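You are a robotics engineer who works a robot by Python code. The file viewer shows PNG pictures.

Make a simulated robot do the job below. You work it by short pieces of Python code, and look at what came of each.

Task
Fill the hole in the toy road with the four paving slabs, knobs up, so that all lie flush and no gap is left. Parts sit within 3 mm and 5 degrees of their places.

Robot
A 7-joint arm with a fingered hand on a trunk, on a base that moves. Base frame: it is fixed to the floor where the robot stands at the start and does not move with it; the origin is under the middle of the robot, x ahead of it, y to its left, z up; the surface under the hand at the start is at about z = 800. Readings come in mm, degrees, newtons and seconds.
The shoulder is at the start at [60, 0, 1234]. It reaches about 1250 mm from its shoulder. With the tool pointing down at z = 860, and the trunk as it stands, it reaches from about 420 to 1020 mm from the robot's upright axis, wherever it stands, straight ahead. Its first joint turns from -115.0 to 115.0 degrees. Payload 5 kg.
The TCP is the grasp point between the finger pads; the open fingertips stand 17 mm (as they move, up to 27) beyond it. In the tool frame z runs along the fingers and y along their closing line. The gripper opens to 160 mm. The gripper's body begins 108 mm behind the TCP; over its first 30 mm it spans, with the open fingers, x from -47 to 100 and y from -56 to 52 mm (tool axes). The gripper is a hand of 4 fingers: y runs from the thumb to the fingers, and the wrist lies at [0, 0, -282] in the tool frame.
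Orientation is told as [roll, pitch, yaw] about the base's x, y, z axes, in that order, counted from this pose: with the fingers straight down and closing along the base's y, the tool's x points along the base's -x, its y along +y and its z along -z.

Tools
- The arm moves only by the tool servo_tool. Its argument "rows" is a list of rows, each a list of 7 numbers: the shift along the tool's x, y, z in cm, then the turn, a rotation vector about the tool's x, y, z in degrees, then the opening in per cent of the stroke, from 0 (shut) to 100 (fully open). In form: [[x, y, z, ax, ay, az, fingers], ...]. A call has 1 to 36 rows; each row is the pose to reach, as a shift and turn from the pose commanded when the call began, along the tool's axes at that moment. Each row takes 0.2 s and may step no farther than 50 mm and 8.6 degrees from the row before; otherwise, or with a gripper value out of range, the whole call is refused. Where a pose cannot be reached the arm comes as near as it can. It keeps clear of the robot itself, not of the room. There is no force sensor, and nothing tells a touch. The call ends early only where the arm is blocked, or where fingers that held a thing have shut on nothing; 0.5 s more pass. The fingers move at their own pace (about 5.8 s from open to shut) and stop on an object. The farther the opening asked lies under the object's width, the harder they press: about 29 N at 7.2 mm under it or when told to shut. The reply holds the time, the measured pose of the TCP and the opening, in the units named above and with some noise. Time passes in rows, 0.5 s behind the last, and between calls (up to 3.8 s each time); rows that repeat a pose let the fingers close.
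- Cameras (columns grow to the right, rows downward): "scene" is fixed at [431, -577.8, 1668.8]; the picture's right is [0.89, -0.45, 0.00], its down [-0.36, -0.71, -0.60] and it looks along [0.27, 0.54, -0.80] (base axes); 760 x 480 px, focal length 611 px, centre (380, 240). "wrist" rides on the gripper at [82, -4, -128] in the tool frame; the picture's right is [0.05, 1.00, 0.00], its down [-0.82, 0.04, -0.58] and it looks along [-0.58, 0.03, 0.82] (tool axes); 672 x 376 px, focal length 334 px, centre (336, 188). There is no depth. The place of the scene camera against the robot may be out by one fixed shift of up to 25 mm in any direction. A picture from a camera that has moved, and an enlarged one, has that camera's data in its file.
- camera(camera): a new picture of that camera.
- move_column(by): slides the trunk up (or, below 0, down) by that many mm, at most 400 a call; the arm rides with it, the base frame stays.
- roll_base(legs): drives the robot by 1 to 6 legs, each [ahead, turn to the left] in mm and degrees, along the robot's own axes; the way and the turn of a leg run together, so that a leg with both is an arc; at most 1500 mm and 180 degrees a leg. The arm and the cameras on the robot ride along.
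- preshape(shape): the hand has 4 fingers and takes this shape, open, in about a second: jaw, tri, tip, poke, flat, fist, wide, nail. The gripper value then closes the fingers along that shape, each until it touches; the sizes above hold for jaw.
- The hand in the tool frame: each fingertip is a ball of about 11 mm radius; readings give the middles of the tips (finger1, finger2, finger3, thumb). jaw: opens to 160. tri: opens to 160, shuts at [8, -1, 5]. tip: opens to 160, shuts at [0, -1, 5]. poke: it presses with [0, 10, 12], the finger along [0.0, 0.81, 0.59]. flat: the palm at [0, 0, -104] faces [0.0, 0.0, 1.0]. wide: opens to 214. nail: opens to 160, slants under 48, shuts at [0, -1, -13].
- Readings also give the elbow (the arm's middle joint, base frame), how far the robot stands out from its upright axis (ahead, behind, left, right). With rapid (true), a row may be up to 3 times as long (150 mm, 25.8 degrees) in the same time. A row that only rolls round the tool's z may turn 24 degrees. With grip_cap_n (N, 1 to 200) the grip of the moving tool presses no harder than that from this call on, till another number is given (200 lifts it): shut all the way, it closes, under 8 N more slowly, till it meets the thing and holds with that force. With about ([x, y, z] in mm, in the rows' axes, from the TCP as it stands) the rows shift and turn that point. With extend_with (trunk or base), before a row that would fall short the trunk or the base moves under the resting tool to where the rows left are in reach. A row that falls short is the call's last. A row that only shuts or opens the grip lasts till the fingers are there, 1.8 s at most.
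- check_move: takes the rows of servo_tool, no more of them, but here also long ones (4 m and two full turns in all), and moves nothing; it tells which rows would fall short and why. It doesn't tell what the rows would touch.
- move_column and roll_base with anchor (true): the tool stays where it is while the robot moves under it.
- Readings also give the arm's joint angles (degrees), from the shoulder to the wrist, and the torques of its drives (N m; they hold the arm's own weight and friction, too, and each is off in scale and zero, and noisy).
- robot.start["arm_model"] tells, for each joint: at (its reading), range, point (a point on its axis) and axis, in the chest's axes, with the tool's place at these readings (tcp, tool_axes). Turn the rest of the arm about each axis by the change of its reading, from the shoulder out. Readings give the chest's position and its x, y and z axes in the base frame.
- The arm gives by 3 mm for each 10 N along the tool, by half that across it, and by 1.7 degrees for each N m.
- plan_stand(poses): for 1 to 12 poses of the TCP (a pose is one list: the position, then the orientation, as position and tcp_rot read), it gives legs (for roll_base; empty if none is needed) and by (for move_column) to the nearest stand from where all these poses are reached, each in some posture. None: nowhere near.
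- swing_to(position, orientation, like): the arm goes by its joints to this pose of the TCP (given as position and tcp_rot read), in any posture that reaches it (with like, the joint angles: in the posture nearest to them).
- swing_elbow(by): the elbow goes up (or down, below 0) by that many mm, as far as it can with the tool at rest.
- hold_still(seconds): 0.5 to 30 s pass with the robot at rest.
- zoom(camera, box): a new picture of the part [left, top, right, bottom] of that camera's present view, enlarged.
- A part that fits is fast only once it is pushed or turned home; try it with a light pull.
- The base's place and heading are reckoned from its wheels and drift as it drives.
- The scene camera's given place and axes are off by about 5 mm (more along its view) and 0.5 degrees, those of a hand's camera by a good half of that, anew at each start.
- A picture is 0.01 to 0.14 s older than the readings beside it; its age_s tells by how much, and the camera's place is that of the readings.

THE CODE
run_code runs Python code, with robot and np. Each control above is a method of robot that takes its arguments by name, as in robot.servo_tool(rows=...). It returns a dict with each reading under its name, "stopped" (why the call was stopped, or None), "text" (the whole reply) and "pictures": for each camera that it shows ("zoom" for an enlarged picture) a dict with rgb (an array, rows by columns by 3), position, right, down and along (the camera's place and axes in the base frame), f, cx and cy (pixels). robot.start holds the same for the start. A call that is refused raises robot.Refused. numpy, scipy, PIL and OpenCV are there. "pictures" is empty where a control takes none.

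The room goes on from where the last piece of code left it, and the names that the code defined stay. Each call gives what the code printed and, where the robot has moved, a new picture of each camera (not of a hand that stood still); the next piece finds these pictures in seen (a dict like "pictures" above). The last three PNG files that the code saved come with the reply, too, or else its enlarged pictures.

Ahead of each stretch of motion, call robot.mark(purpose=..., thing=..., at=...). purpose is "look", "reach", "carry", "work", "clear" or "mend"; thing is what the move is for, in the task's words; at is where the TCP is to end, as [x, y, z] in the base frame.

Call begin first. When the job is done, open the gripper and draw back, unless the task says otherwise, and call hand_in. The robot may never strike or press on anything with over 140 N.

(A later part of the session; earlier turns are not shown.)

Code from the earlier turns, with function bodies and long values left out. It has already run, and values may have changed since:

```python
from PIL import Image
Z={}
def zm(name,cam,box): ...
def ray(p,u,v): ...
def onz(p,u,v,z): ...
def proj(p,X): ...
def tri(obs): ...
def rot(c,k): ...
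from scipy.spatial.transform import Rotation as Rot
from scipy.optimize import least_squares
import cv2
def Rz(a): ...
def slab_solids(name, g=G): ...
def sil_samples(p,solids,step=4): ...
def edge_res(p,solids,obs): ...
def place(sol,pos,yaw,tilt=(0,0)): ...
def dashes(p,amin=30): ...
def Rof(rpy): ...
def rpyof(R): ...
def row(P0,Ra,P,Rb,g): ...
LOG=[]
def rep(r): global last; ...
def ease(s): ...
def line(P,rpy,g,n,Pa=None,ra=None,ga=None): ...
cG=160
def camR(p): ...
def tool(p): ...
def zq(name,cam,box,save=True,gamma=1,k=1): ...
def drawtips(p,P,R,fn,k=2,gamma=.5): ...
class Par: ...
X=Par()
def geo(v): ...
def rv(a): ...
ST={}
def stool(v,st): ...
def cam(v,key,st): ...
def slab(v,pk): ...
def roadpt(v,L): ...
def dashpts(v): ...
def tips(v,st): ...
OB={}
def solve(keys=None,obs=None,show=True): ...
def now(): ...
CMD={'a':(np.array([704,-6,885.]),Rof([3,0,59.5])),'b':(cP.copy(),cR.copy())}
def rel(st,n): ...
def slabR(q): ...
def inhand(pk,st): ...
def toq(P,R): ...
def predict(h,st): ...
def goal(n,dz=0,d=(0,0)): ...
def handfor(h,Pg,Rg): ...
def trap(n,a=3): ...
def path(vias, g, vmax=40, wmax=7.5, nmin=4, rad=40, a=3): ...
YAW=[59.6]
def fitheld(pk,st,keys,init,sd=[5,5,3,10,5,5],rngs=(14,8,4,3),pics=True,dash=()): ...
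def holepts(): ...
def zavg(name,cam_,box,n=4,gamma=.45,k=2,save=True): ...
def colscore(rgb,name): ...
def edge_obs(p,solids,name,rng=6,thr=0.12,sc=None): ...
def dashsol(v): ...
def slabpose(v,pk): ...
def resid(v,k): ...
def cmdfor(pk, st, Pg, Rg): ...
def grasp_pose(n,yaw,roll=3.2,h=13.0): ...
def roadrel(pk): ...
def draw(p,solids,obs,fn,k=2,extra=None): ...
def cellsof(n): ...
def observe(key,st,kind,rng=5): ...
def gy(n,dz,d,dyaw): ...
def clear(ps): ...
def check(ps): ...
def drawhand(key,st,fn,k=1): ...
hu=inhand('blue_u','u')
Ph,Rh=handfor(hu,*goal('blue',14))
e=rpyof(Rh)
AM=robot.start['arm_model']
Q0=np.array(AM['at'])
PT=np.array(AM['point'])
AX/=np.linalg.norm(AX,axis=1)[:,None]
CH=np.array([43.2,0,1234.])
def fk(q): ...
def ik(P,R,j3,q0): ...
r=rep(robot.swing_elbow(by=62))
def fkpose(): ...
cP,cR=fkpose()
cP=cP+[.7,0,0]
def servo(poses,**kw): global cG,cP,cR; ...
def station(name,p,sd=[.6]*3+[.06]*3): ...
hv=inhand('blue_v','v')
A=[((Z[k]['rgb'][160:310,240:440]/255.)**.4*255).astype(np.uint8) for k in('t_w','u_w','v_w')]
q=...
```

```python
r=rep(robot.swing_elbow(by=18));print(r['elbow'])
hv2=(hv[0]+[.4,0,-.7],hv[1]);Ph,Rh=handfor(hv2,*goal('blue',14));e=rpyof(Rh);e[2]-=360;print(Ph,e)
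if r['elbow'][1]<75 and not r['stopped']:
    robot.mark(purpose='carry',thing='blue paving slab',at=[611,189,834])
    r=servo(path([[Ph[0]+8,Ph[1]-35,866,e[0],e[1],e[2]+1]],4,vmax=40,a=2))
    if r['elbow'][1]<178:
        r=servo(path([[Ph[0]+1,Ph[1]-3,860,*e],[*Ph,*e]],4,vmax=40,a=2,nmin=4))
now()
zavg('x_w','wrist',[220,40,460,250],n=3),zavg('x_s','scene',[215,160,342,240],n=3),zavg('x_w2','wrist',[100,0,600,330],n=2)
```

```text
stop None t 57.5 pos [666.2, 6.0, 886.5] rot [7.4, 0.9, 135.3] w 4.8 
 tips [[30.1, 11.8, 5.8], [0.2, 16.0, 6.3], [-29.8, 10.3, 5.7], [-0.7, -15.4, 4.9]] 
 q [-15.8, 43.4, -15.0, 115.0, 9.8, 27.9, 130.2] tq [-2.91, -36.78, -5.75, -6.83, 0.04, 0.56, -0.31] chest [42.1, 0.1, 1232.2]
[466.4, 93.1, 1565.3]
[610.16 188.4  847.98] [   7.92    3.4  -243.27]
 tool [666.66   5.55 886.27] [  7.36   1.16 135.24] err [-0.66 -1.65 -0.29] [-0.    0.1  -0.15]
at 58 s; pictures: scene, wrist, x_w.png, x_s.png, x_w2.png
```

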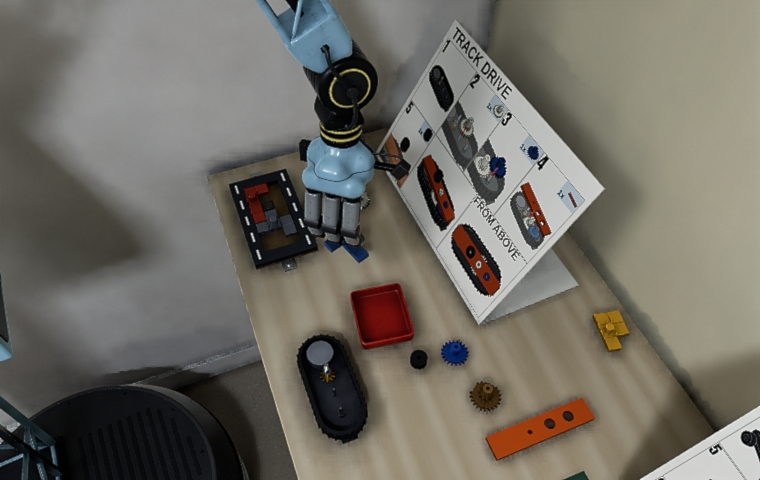

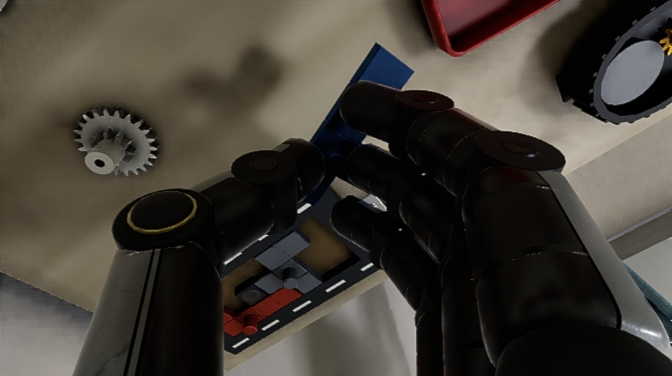

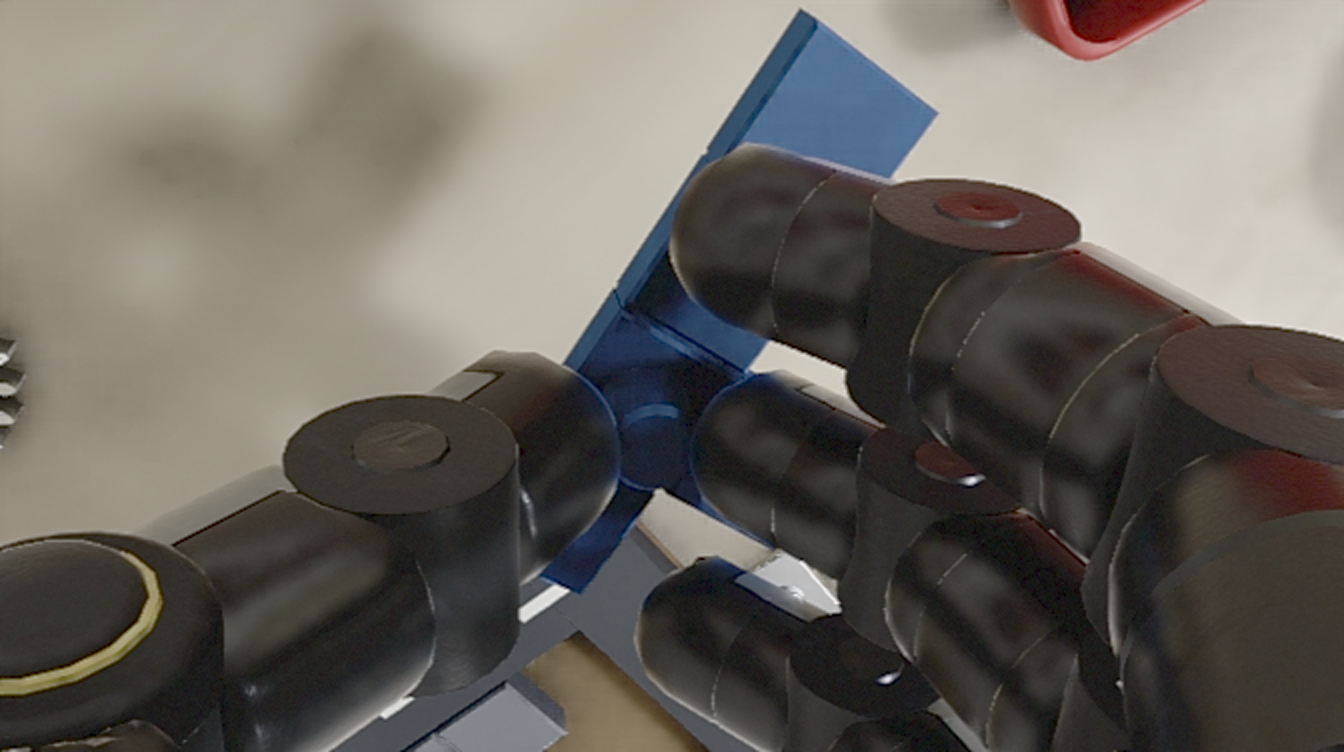

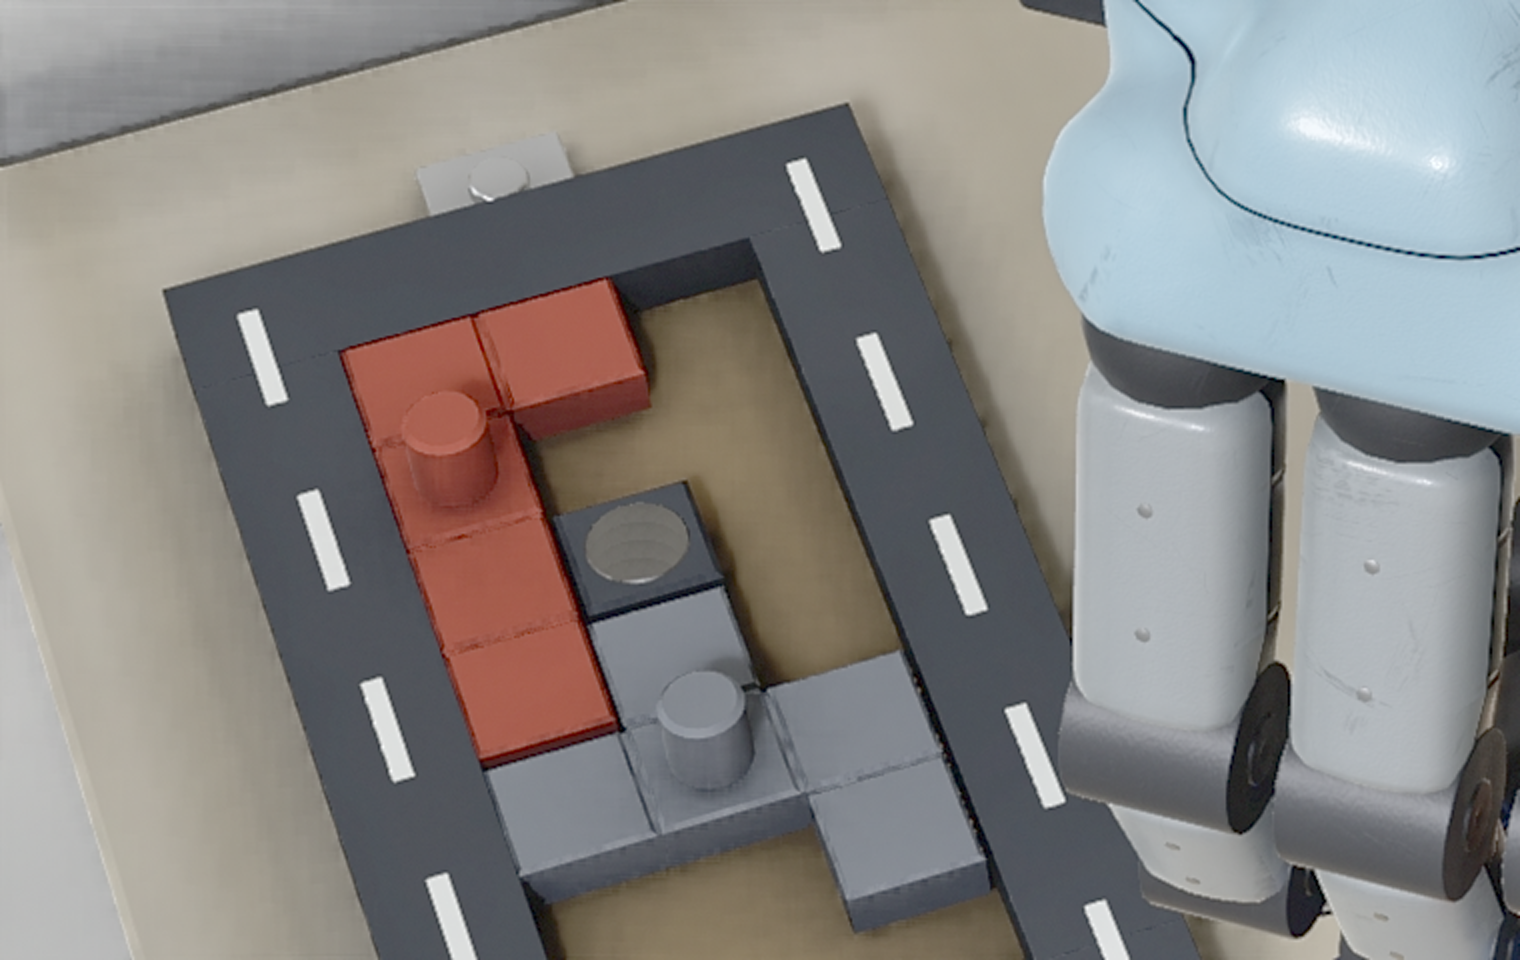

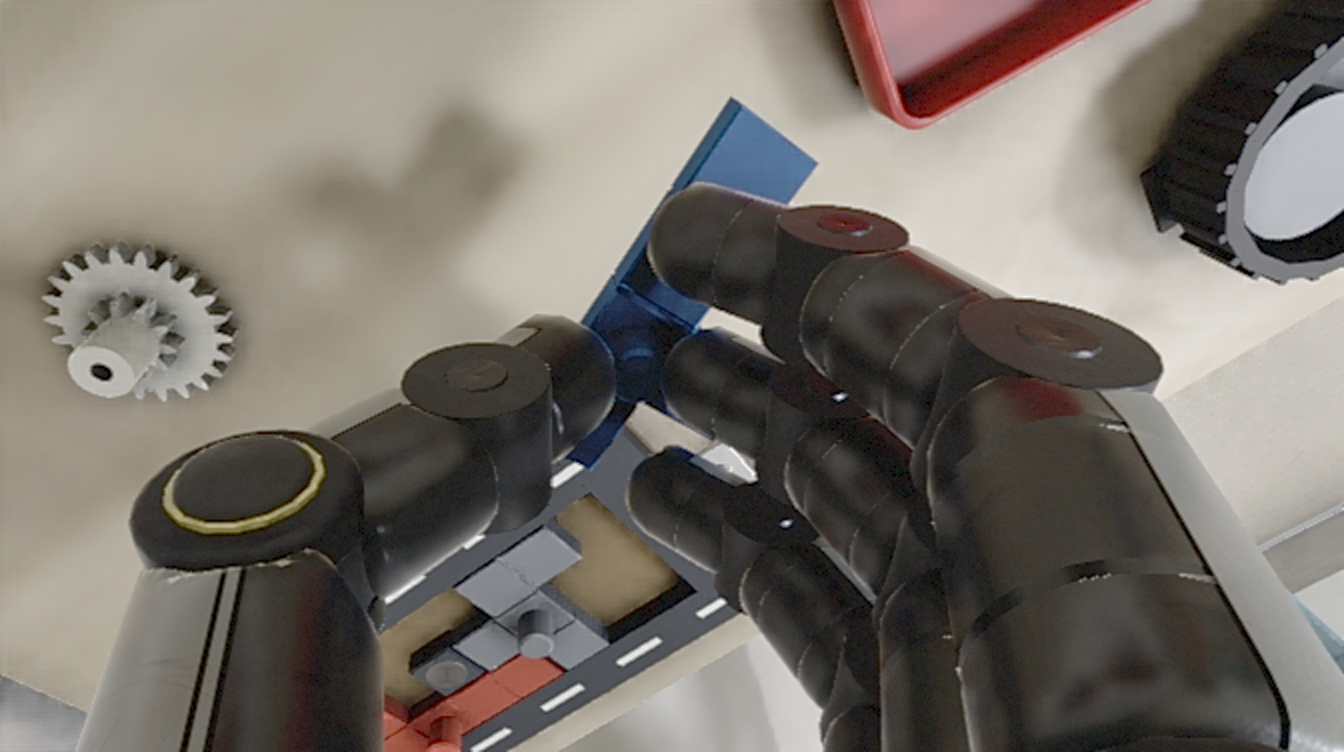

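```python
def jac(q):
    R=np.eye(3);t=np.zeros(3);A=[];Pp=[]
    for i in range(7):
        A.append(R@AX[i]);Pp.append(R@PT[i]+t);Ri=rv(AX[i]*(q[i]-Q0[i]));t=t+R@(PT[i]-Ri@PT[i]);R=R@Ri
    p=R@np.array(AM['tcp'])+t;A=np.array(A)
    return p+CH,R@np.array(AM['tool_axes']).T,np.vstack([np.cross(A,p-np.array(Pp)).T*np.pi/180,A.T])
def simik(q,poses,W=np.ones(7)):
    q=np.array(q,float);out=[]
    for P,R,*_ in poses:
        for it in range(3):
            p,r,J=jac(q);q=q+W*(np.linalg.pinv(J*W)@np.concatenate([P-p,Rot.from_matrix(R@r.T).as_rotvec(degrees=True)]))
        out.append(q.copy())
    return np.array(out)
def interp(a,b,n=10):
    w=Rot.from_matrix(b[1]@a[1].T).as_rotvec(degrees=True);return [(a[0]+(b[0]-a[0])*k/n,rv(w*k/n)@a[1]) for k in range(1,n+1)]
for a,b in zip(LOG[:-3],LOG[1:-2]):
    qa,qb=a['joint angles'],b['joint angles'];q=simik(qa,interp(fk(qa),fk(qb)))[-1]
    print(b['clock'],'j3',qa[2],'->',qb[2],'pred',q[2].round(1),'j7',qb[6])
Q=simik(last['joint angles'],interp((cP,cR),(Ph,Rh)));print(Q.round(1),[fk(q)[2][3].round() for q in Q])
```

```text
8.2 j3 21.9 -> 29.5 pred 29.4 j7 -118.6
9.8 j3 29.5 -> 26.0 pred 25.9 j7 -116.3
12.6 j3 26.0 -> 25.7 pred 25.7 j7 -116.2
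14.1 j3 25.7 -> 27.1 pred 27.1 j7 -116.8
19.2 j3 27.1 -> -6.8 pred -6.7 j7 -6.0
20.8 j3 -6.8 -> -6.5 pred -6.5 j7 -5.6
22.3 j3 -6.5 -> -9.4 pred -9.4 j7 -5.1
26.8 j3 -9.4 -> 22.5 pred 30.5 j7 -127.8
29.4 j3 22.5 -> 21.7 pred 21.7 j7 -127.2
30.7 j3 21.7 -> 22.8 pred 22.8 j7 -127.7
34.3 j3 22.8 -> -5.8 pred -6.3 j7 -36.6
36.1 j3 -5.8 -> -7.9 pred -7.9 j7 -34.5
36.9 j3 -7.9 -> -8.3 pred -8.3 j7 -33.3
39.4 j3 -8.3 -> 2.0 pred 2.0 j7 -39.4
41.1 j3 2.0 -> 2.0 pred 2.0 j7 -39.6
42.0 j3 2.0 -> 2.2 pred 2.2 j7 -39.9
46.7 j3 2.2 -> -31.4 pred -32.2 j7 28.6
49.3 j3 -31.4 -> -30.7 pred -30.8 j7 28.4
50.6 j3 -30.7 -> -31.3 pred -31.4 j7 28.6
51.9 j3 -31.3 -> -35.0 pred -34.2 j7 32.8
54.9 j3 -35.0 -> -47.2 pred -47.1 j7 94.5
[[-17.9  43.7 -15.3 115.3  10.8  27.7 133. ]
 [-20.1  44.  -15.7 115.7  11.9  27.4 135.8]
 [-22.3  44.4 -16.  116.   12.9  27.2 138.6]
 [-24.5  44.8 -16.3 116.2  14.   27.1 141.5]
 [-26.7  45.2 -16.6 116.2  15.1  27.1 144.3]
 [-28.8  45.7 -16.9 116.2  16.2  27.1 147.1]
 [-31.   46.1 -17.2 116.1  17.4  27.2 149.9]
 [-33.1  46.7 -17.5 115.9  18.5  27.3 152.8]
 [-35.2  47.2 -17.7 115.6  19.6  27.6 155.6]
 [-37.3  47.8 -18.  115.2  20.7  27.9 158.4]] [array([ 464.,  105., 1566.]), array([ 461.,  119., 1564.]), array([ 458.,  133., 1562.]), array([ 455.,  147., 1559.]), array([ 451.,  161., 1556.]), array([ 447.,  175., 1553.]), array([ 443.,  189., 1550.]), array([ 438.,  203., 1547.]), array([ 433.,  216., 1543.]), array([ 427.,  230., 1539.])]
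at 58 s; pictures: none, as the robot has not moved
```

```python
Pm=np.array([630,125,876.]);em=np.array([e[0],e[1],e[2]+5]);Rm=Rof(em)
qm,_=ik(Pm,Rm,-8,np.array(last['joint angles']));print(qm,fk(qm)[2][3])
print([fk(np.array(last['joint angles'])*(1-s)+qm*s)[0].round() for s in np.linspace(0,1,6)])
qe=simik(qm,interp((Pm,Rm),(Ph,Rh)))[-1];print(qe,fk(qe)[2][3])
robot.mark(purpose='carry',thing='blue paving slab',at=[610,188,835])
r=rep(robot.swing_to(position=[float(x) for x in Pm],orientation=[float(x) for x in rpyof(Rm)],like=[float(x) for x in qm]));print(r['elbow'])
cP,cR=fkpose();cP=cP+[1,0,0];YAW[0]=rpyof(cR)[2]-360;print(cP,rpyof(cR))
ps=path([[Ph[0]+1,Ph[1]-3,866,*e],[*Ph,*e]],4,vmax=35,a=2,nmin=4)
Q=simik(last['joint angles'],ps);ey=max(fk(q)[2][3][1] for q in Q);print(Q[-1],ey)
if ey<212 and not r['stopped']:
    servo(ps);now()
    zavg('x_w','wrist',[220,40,460,250],n=3),zavg('x_s','scene',[215,160,342,240],n=3),zavg('x_w2','wrist',[100,0,600,330],n=2)
    station('x',Z['x_w'],[1]*3+[.12]*3);q=predict(hv2,'x');print('pred',q)
    fitheld('blue_x','x',['x_w','x_s'],q,dash=['x_w','x_w2'],pics=False);roadrel('blue_x')
    hx=inhand('blue_x','x');print(hx);print('tips in slab frame\n',(np.array(last['fingertips'])-hx[0])@hx[1])
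```

```text
[-22.76  43.16  -8.   116.54   0.32  27.37 164.8 ] [ 449.12  138.57 1568.88]
[array([666.,   7., 886.]), array([660.,  31., 884.]), array([654.,  55., 882.]), array([647.,  79., 880.]), array([639., 102., 878.]), array([630., 125., 876.])]
[-28.93  46.4   -7.85 115.24   4.09  26.42 172.84] [ 448.17  183.95 1547.32]
stop None t 59.2 pos [629.0, 124.8, 875.8] rot [8.1, 3.3, 121.9] w 4.8 
 tips [[30.1, 11.8, 5.8], [0.2, 16.0, 6.3], [-29.8, 10.3, 5.7], [-0.7, -15.4, 4.9]] 
 q [-24.4, 43.4, -10.0, 116.5, 3.4, 27.4, 161.9] tq [-2.8, -36.5, -4.85, -7.08, 0.05, 0.73, -0.28] chest [43.0, 0.7, 1233.9]
[445.9, 148.7, 1567.1]
[631.14 125.06 875.56] [  7.94   3.36 121.92]
[-30.51  46.58  -9.76 115.24   7.26  26.54 170.08] 192.55314972847464
stop None t 60.6 pos [609.1, 189.6, 847.7] rot [7.6, 3.5, 116.8] w 4.8 
 tips [[30.1, 11.8, 5.8], [0.2, 16.0, 6.3], [-29.8, 10.3, 5.7], [-0.7, -15.4, 4.9]] 
 q [-39.9, 48.3, -21.1, 115.6, 25.6, 28.3, 154.2] tq [-2.37, -36.64, -7.53, -4.86, -0.07, 0.53, -0.22] chest [42.9, 0.9, 1233.4]
 cmd [610.16 188.4  847.98] [  7.92   3.4  116.73] fk [608.73 188.25 848.35] elbow [419.3, 242.3, 1535.3]
 tool [610.58 187.84 848.14] [  7.49   3.69 116.8 ] err [ 0.43 -0.55  0.16] [-0.44  0.29  0.07]
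pred [609.53 187.26 828.37 -94.96   0.    -0.36]
blue_x [609.27 187.29 828.06 -95.08   0.53  -1.18] +- [0.05 0.09 0.15 0.08 0.16 0.36]
st_x [-0.03 -0.13 -0.22 -0.05  0.09 -0.07] +- [0.05 0.1  0.19 0.1  0.1  0.05]
[('x_w', 'blue_x', 124, 0.52), ('x_s', 'blue_x', 101, 0.49), ('x_w', 'dash', 95, 0.18), ('x_w2', 'dash', 102, 0.16)]
blue_x off (road axes) [-0.21 -0.22 13.86] yaw -0.03 tilt [ 0.53 -1.18]
(array([-0.9 , -1.66, 19.8 ]), array([[ 0.85,  0.53,  0.06],
       [ 0.51, -0.84,  0.16],
       [ 0.13, -0.1 , -0.99]]))
tips in slab frame
 [[ 31.31   6.41  17.81]
 [  8.2  -12.95  16.14]
 [-20.23 -23.91  14.  ]
 [ -8.89  13.2   12.56]]
at 61 s; pictures: scene, wrist, x_w.png, x_s.png, x_w2.png
```

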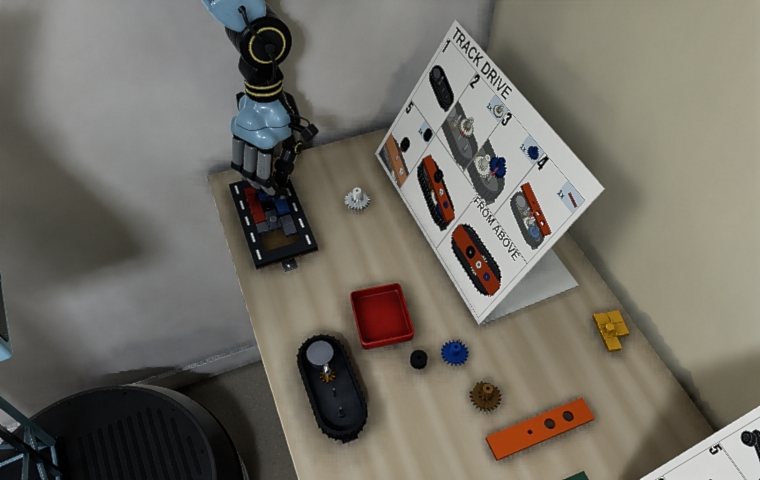

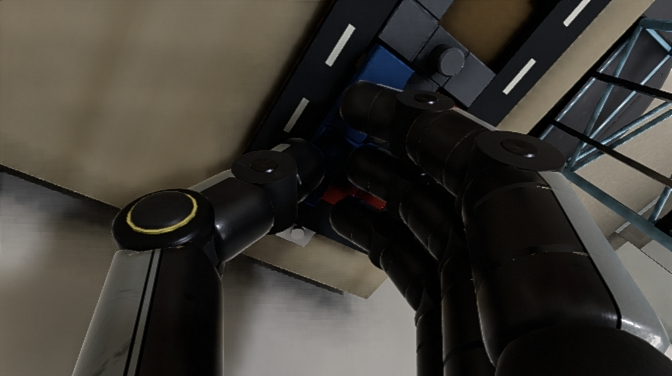

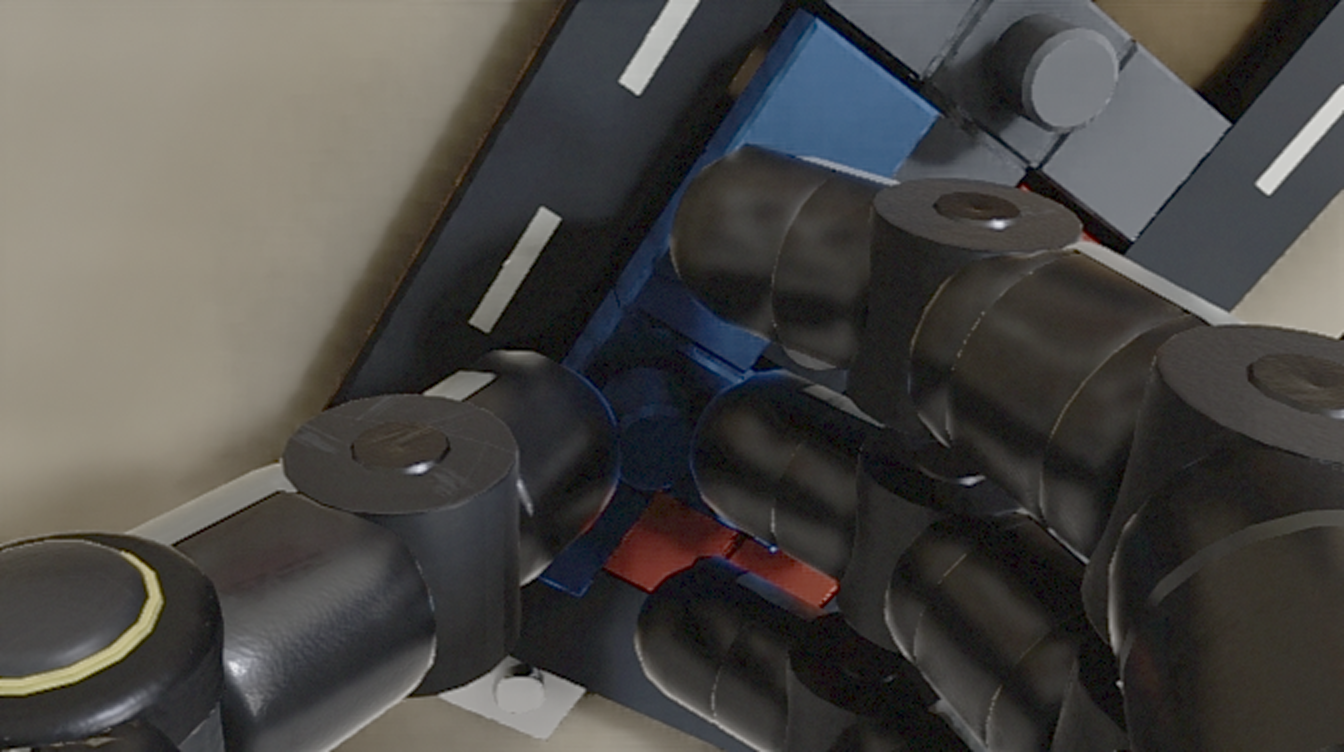

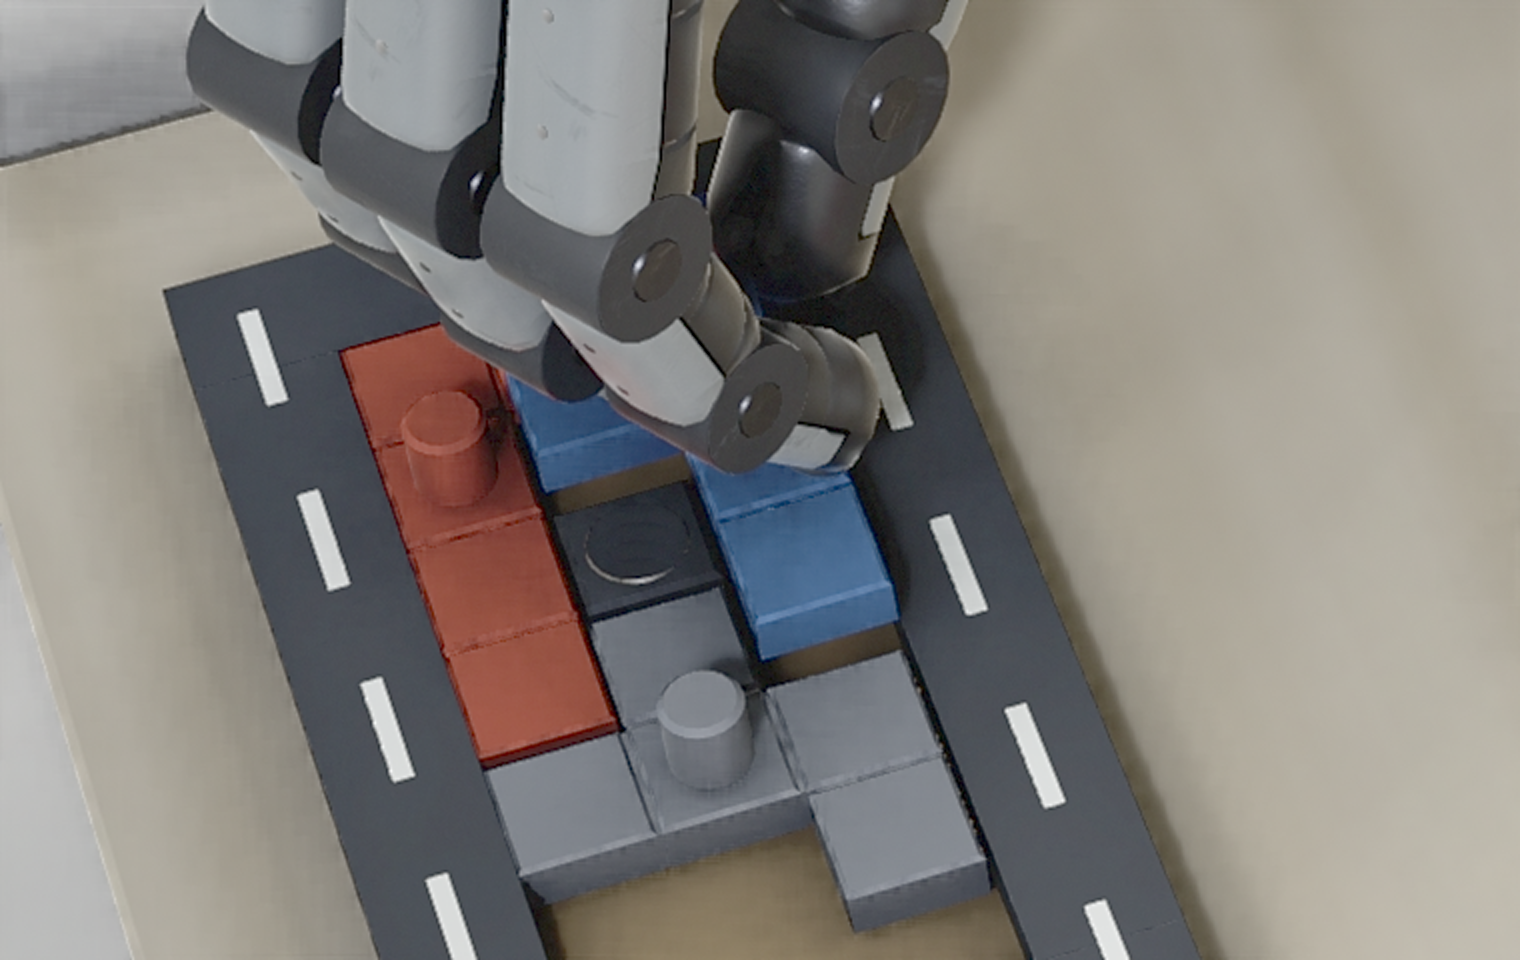

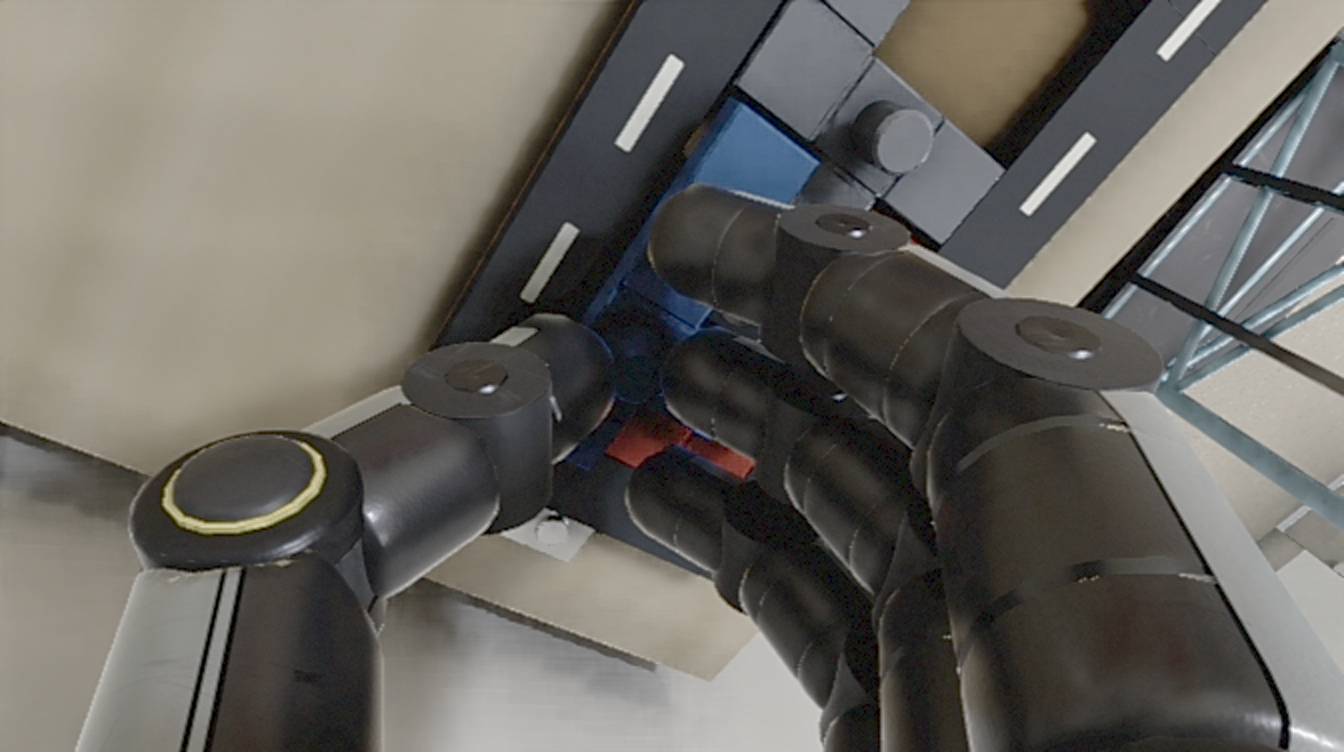

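```python
import os;print(sorted(f for f in os.listdir('.') if 'scene' in f))
zavg('wall','scene',[100,300,290,420],n=2)
n=Rz(-5.1)@[0,1,0]
for q in([-40.5, 54.8, -47.2, 115.0, 53.1, 40.7, 94.5],last['joint angles']):
    p,R,J=jac(np.array(q));print('elbow.n',fk(q)[2][3]@n,'axis.n',J[3:,3]@n,'upper.n',J[3:,2]@n,'fore.n',J[3:,4]@n)
print(last['text'])
```

```text
[]
elbow.n 290.4942293786163 axis.n 0.7775191600076319 upper.n 0.5839370851333684 fore.n -0.45842716450924587
elbow.n 280.6440529996708 axis.n 0.8289970554470829 upper.n 0.5280602243329945 fore.n -0.0619757507482522
clock: 60.6
position: [609.1, 189.6, 847.7]
tcp_rot: [7.6, 3.5, 116.8]
grip_width: 4.8
shape: jaw
fingertips: [[30.1, 11.8, 5.8], [0.2, 16.0, 6.3], [-29.8, 10.3, 5.7], [-0.7, -15.4, 4.9]]
joint angles: [-39.9, 48.3, -21.1, 115.6, 25.6, 28.3, 154.2]
joint torques: [-2.37, -36.64, -7.53, -4.86, -0.07, 0.53, -0.22]
elbow: [419.3, 242.3, 1535.3]
joints allow a turn about the tool's z of: [50.0, -360.0]
trunk travel left (down, up): [-589.0, 401.0]
robot x, y, heading: [43.9, -0.3, 0.1]
stands out: [645.0, 310.0, 350.0, 350.0]
chest position: [42.9, 0.9, 1233.4]
chest axes: [[1.0, -0.0004, 0.0], [0.0004, 1.0, -0.0002], [0.0, 0.0002, 1.0]]
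at 61 s; pictures: wall.png
```

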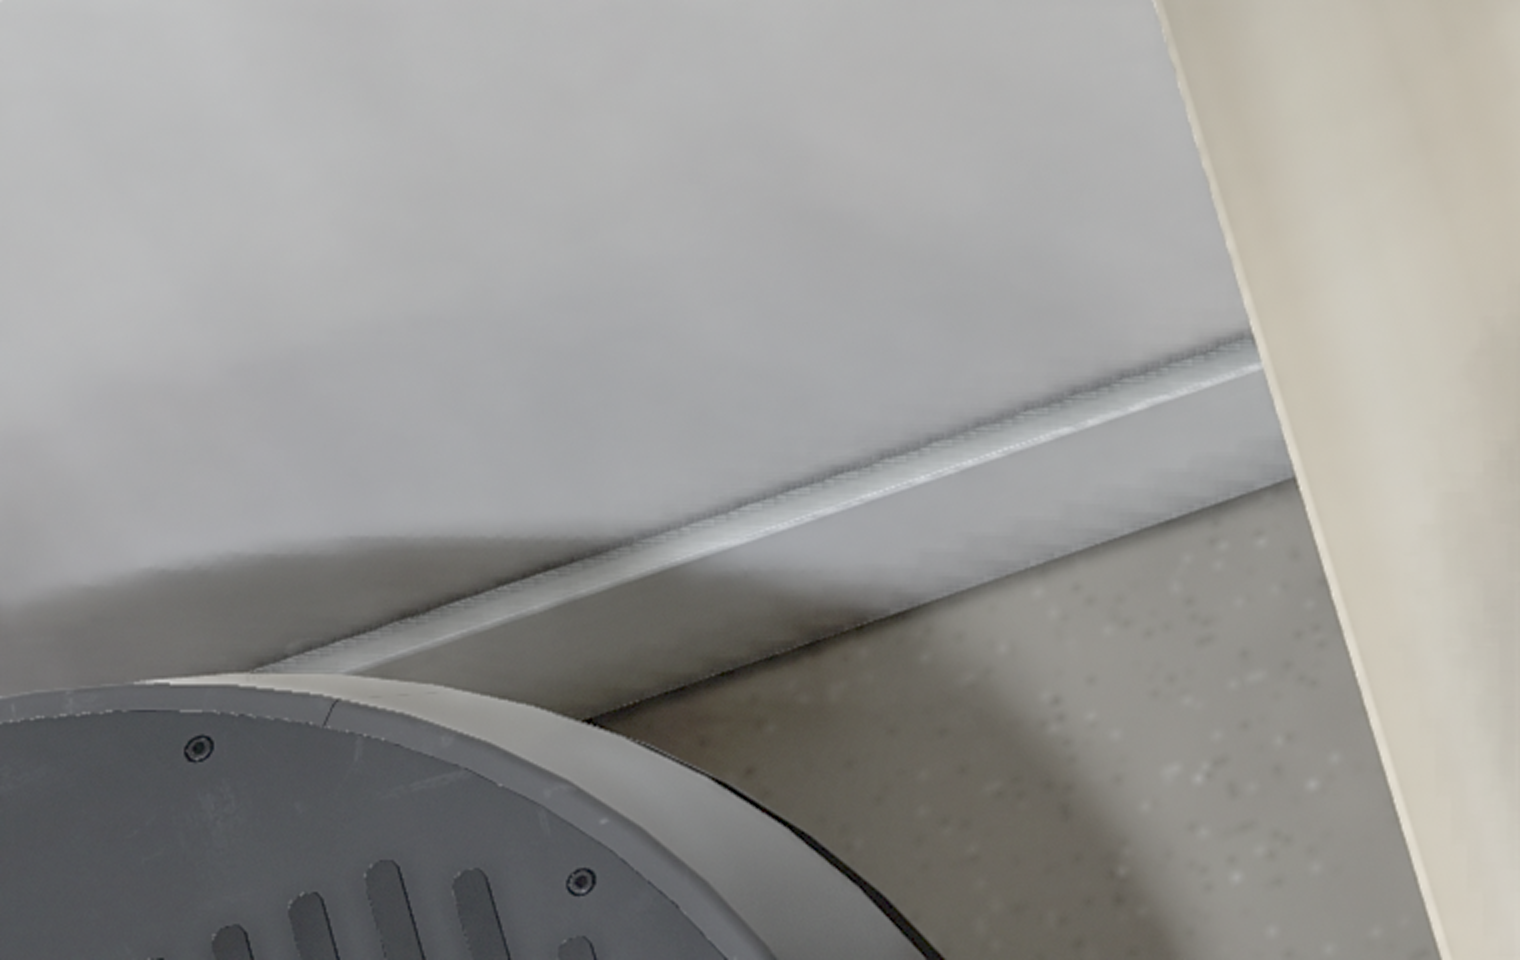

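```python
# present commanded pose in the robot's own terms
c0=np.array([631.14,125.06,875.56]);r0=Rof([7.94,3.36,121.92])
aP=Pm+Rm@r0.T@(cP-c0);aR=Rm@r0.T@cR;CMD['x']=(aP,aR);print(aP,rpyof(aR))
def swing(P,R,j3):
    global cP,cR
    ql,_=ik(P,R,j3,np.array(last['joint angles']));print('like',ql.round(1),fk(ql)[2][3].round())
    print([fk(np.array(last['joint angles'])*(1-s)+ql*s)[0].round(1) for s in np.linspace(0,1,5)])
    r=rep(robot.swing_to(position=[float(x) for x in P],orientation=[float(x) for x in rpyof(R)],like=[float(x) for x in ql]))
    cP,cR=np.array(P,float),R;print(' cmd',cP,rpyof(cR),'fk',fkpose()[0],'elbow',r['elbow'])
    if r['stopped']: cP,cR=fkpose();raise RuntimeError(r['text'])
swing(*cmdfor('blue_x','x',*goal('blue',11.2)),-11);now()
zavg('y_w','wrist',[220,40,460,250],n=3,save=False),zavg('y_s','scene',[215,160,342,240],n=3,save=False),zavg('y_w2','wrist',[250,0,600,200],n=2,save=False)
station('y',Z['y_w'],[1]*3+[.12]*3);q=predict(hx,'y');print('pred',q)
fitheld('blue_y','y',['y_w','y_s'],q,rngs=(8,4,3),dash=['y_w','y_w2']);roadrel('blue_y')
hy=inhand('blue_y','y');print(hy)
```

```text
[609.24 188.39 848.37] [  7.91   3.44 116.54]
like [-31.6  47.4 -11.  114.2   8.9  28.3 168.8] [ 445.  200. 1541.]
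[array([608.7, 188.3, 848.3]), array([607.5, 187.9, 846.8]), array([607.2, 187.9, 845.8]), array([608. , 188.2, 845.5]), array([609.9, 188.8, 845.7])]
stop None t 62.2 pos [609.3, 188.9, 845.4] rot [9.1, 3.4, 117.0] w 4.8 
 tips [[30.1, 11.8, 5.8], [0.2, 16.0, 6.3], [-29.8, 10.3, 5.7], [-0.7, -15.4, 4.9]] 
 q [-33.0, 47.6, -12.7, 114.3, 11.7, 28.3, 166.2] tq [-2.25, -37.68, -6.19, -5.73, 0.09, 0.61, -0.2] chest [43.0, 0.9, 1234.0]
 cmd [609.88 188.78 845.68] [  9.21   3.39 116.65] fk [609.76 189.19 845.14] elbow [440.5, 207.8, 1540.3]
 tool [611.25 188.8  844.73] [  8.99   3.54 116.9 ] err [ 1.37  0.02 -0.96] [-0.21  0.15  0.25]
pred [609.83 188.18 825.06 -94.96   0.04   0.09]
blue_y [609.23 187.44 825.6  -95.1    0.01  -0.08] +- [0.05 0.07 0.16 0.08 0.17 0.42]
st_y [-0.58 -0.71  0.56 -0.01  0.08 -0.1 ] +- [0.04 0.08 0.18 0.09 0.09 0.04]
[('y_w', 'blue_y', 120, 0.49), ('y_s', 'blue_y', 95, 0.74), ('y_w', 'dash', 97, 0.18), ('y_w2', 'dash', 168, 0.18)]
blue_y off (road axes) [-0.26 -0.07 11.4 ] yaw -0.05 tilt [ 0.01 -0.08]
(array([-0.88, -1.66, 19.83]), array([[ 0.85,  0.53,  0.06],
       [ 0.51, -0.84,  0.16],
       [ 0.13, -0.11, -0.99]]))
at 62 s; pictures: scene, wrist, y_w.png, y_s.png
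```

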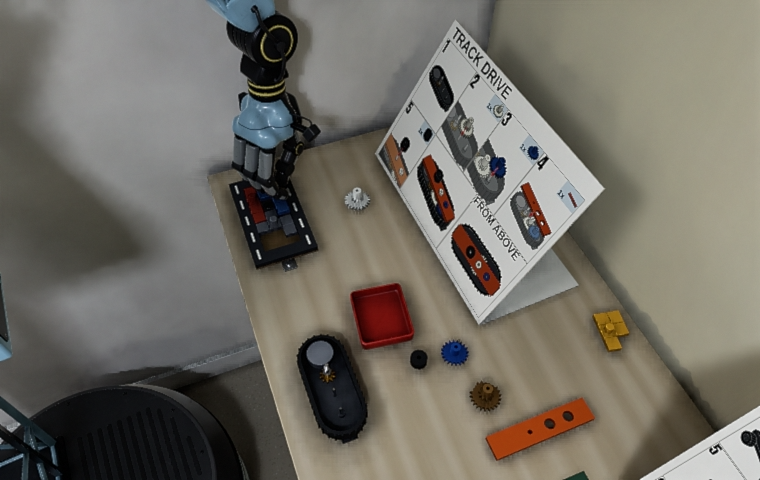

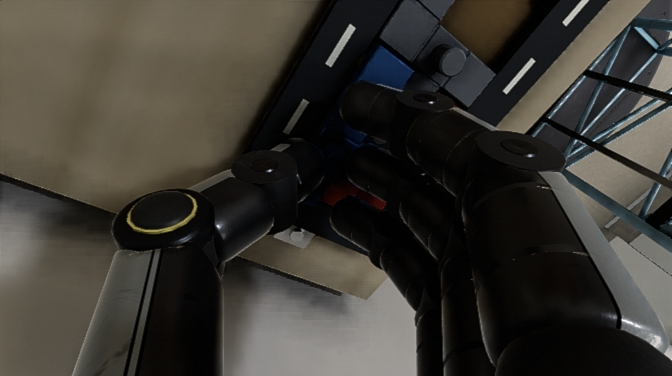

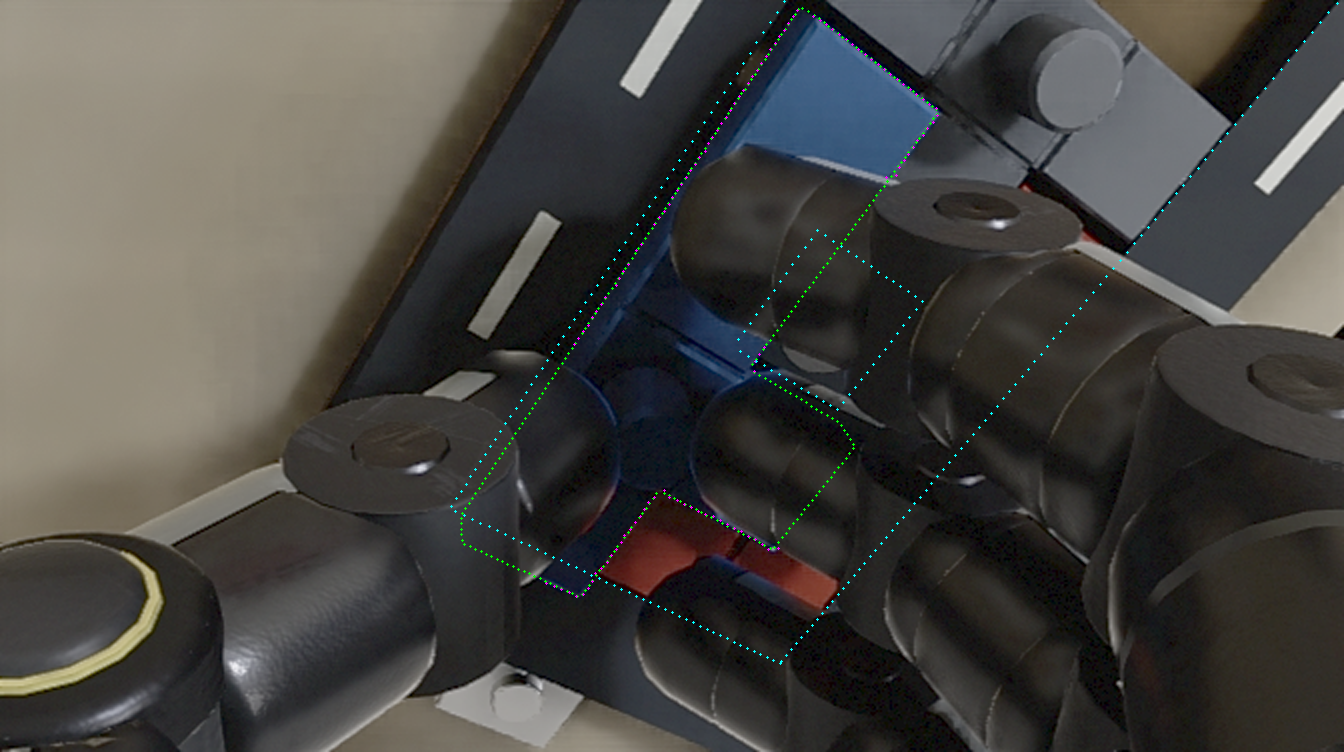

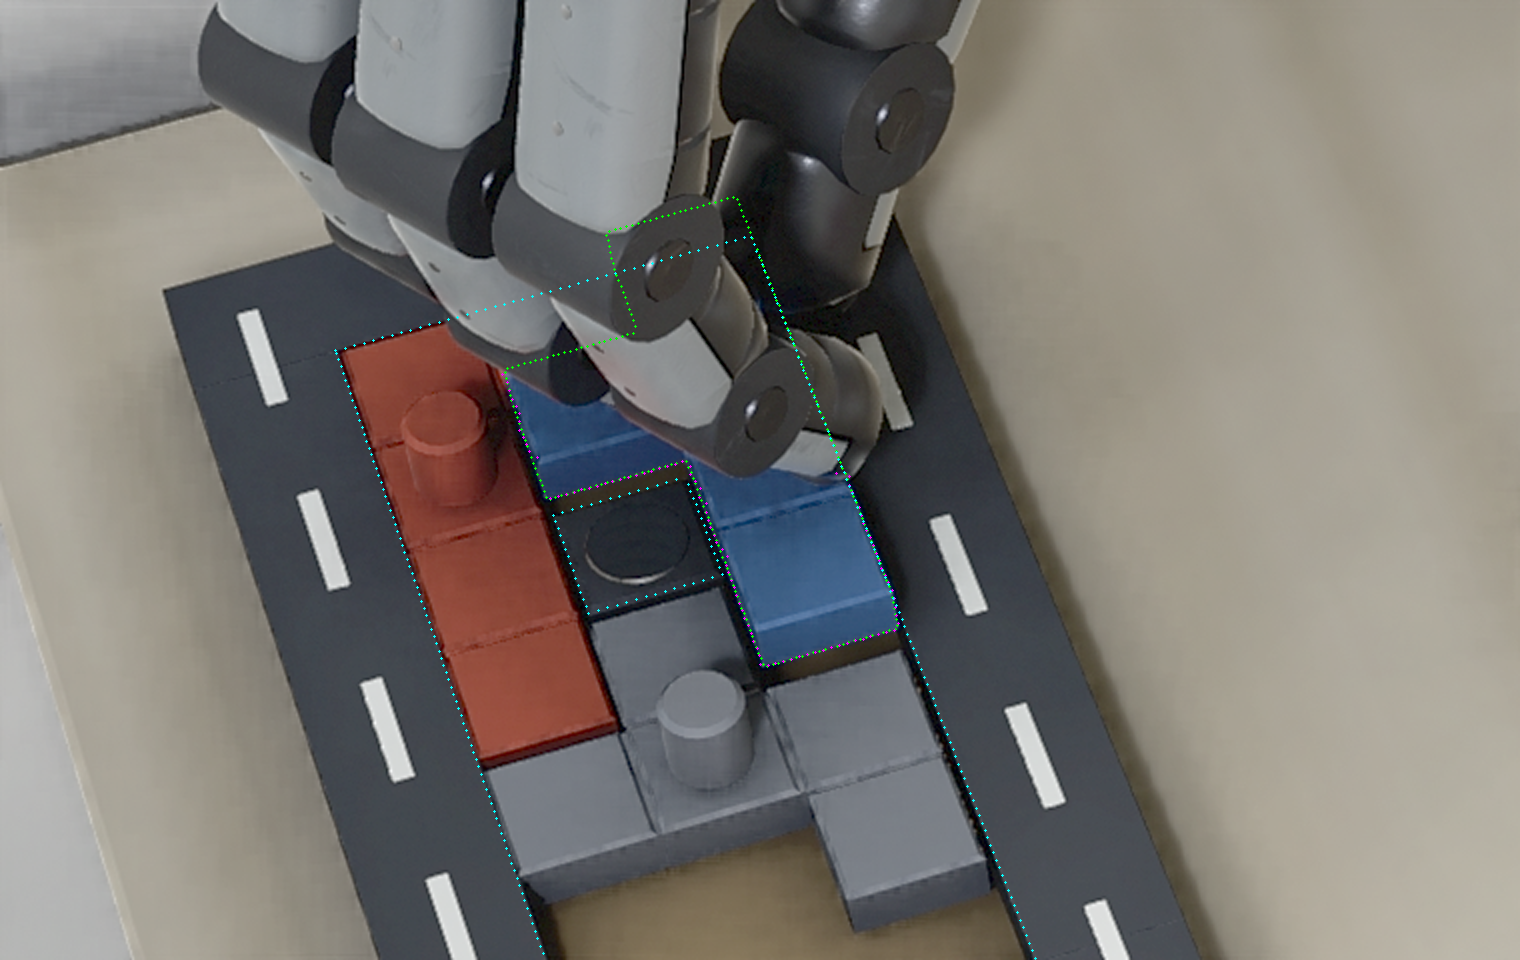

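```python
swing(cP+[.2,0,-8.3],cR,-11);now()
zavg('z_w','wrist',[220,40,460,250],n=3),zavg('z_s','scene',[215,160,342,240],n=3),zavg('z_w2','wrist',[250,0,600,200],n=2,save=False)
station('z',Z['z_w'],[1]*3+[.12]*3);q=predict(hy,'z');print('pred',q)
fitheld('blue_z','z',['z_w','z_s'],q,rngs=(8,4,3),dash=['z_w','z_w2'],pics=False);roadrel('blue_z')
```

```text
like [-31.6  48.3 -11.  114.    9.4  27.7 168.5] [ 449.  203. 1535.]
[array([609.8, 189.2, 845.1]), array([609.8, 189. , 843.2]), array([609.9, 188.9, 841.2]), array([610. , 188.8, 839.3]), array([610.1, 188.8, 837.4])]
stop None t 62.9 pos [609.5, 187.5, 836.8] rot [9.2, 3.4, 117.0] w 4.8 
 tips [[30.1, 11.8, 5.8], [0.2, 16.0, 6.3], [-29.8, 10.3, 5.7], [-0.7, -15.4, 4.9]] 
 q [-32.8, 48.5, -12.6, 114.0, 12.0, 27.7, 165.9] tq [-2.62, -38.3, -6.14, -5.2, 0.01, 0.6, -0.24] chest [43.1, 1.0, 1234.0]
 cmd [610.08 188.78 837.38] [  9.21   3.39 116.65] fk [610.72 188.   836.96] elbow [444.0, 209.6, 1532.0]
 tool [611.37 188.26 836.97] [  9.11   3.46 116.86] err [ 1.3  -0.51 -0.41] [-0.09  0.07  0.22]
pred [610.61 187.1  816.95 -95.02  -0.    -0.08]
blue_z [609.12 186.85 818.96 -95.15  -0.37  -6.35] +- [0.08 0.08 0.17 0.1  0.23 0.57]
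st_z [-1.05 -0.43  1.12  0.04 -0.03 -0.1 ] +- [0.04 0.07 0.2  0.09 0.1  0.04]
[('z_w', 'blue_z', 56, 0.83), ('z_s', 'blue_z', 52, 0.41), ('z_w', 'dash', 90, 0.34), ('z_w2', 'dash', 176, 0.27)]
blue_z off (road axes) [-0.32 -0.67  4.76] yaw -0.1 tilt [-0.37 -6.35]
at 63 s; pictures: scene, wrist, z_w.png, z_s.png
```

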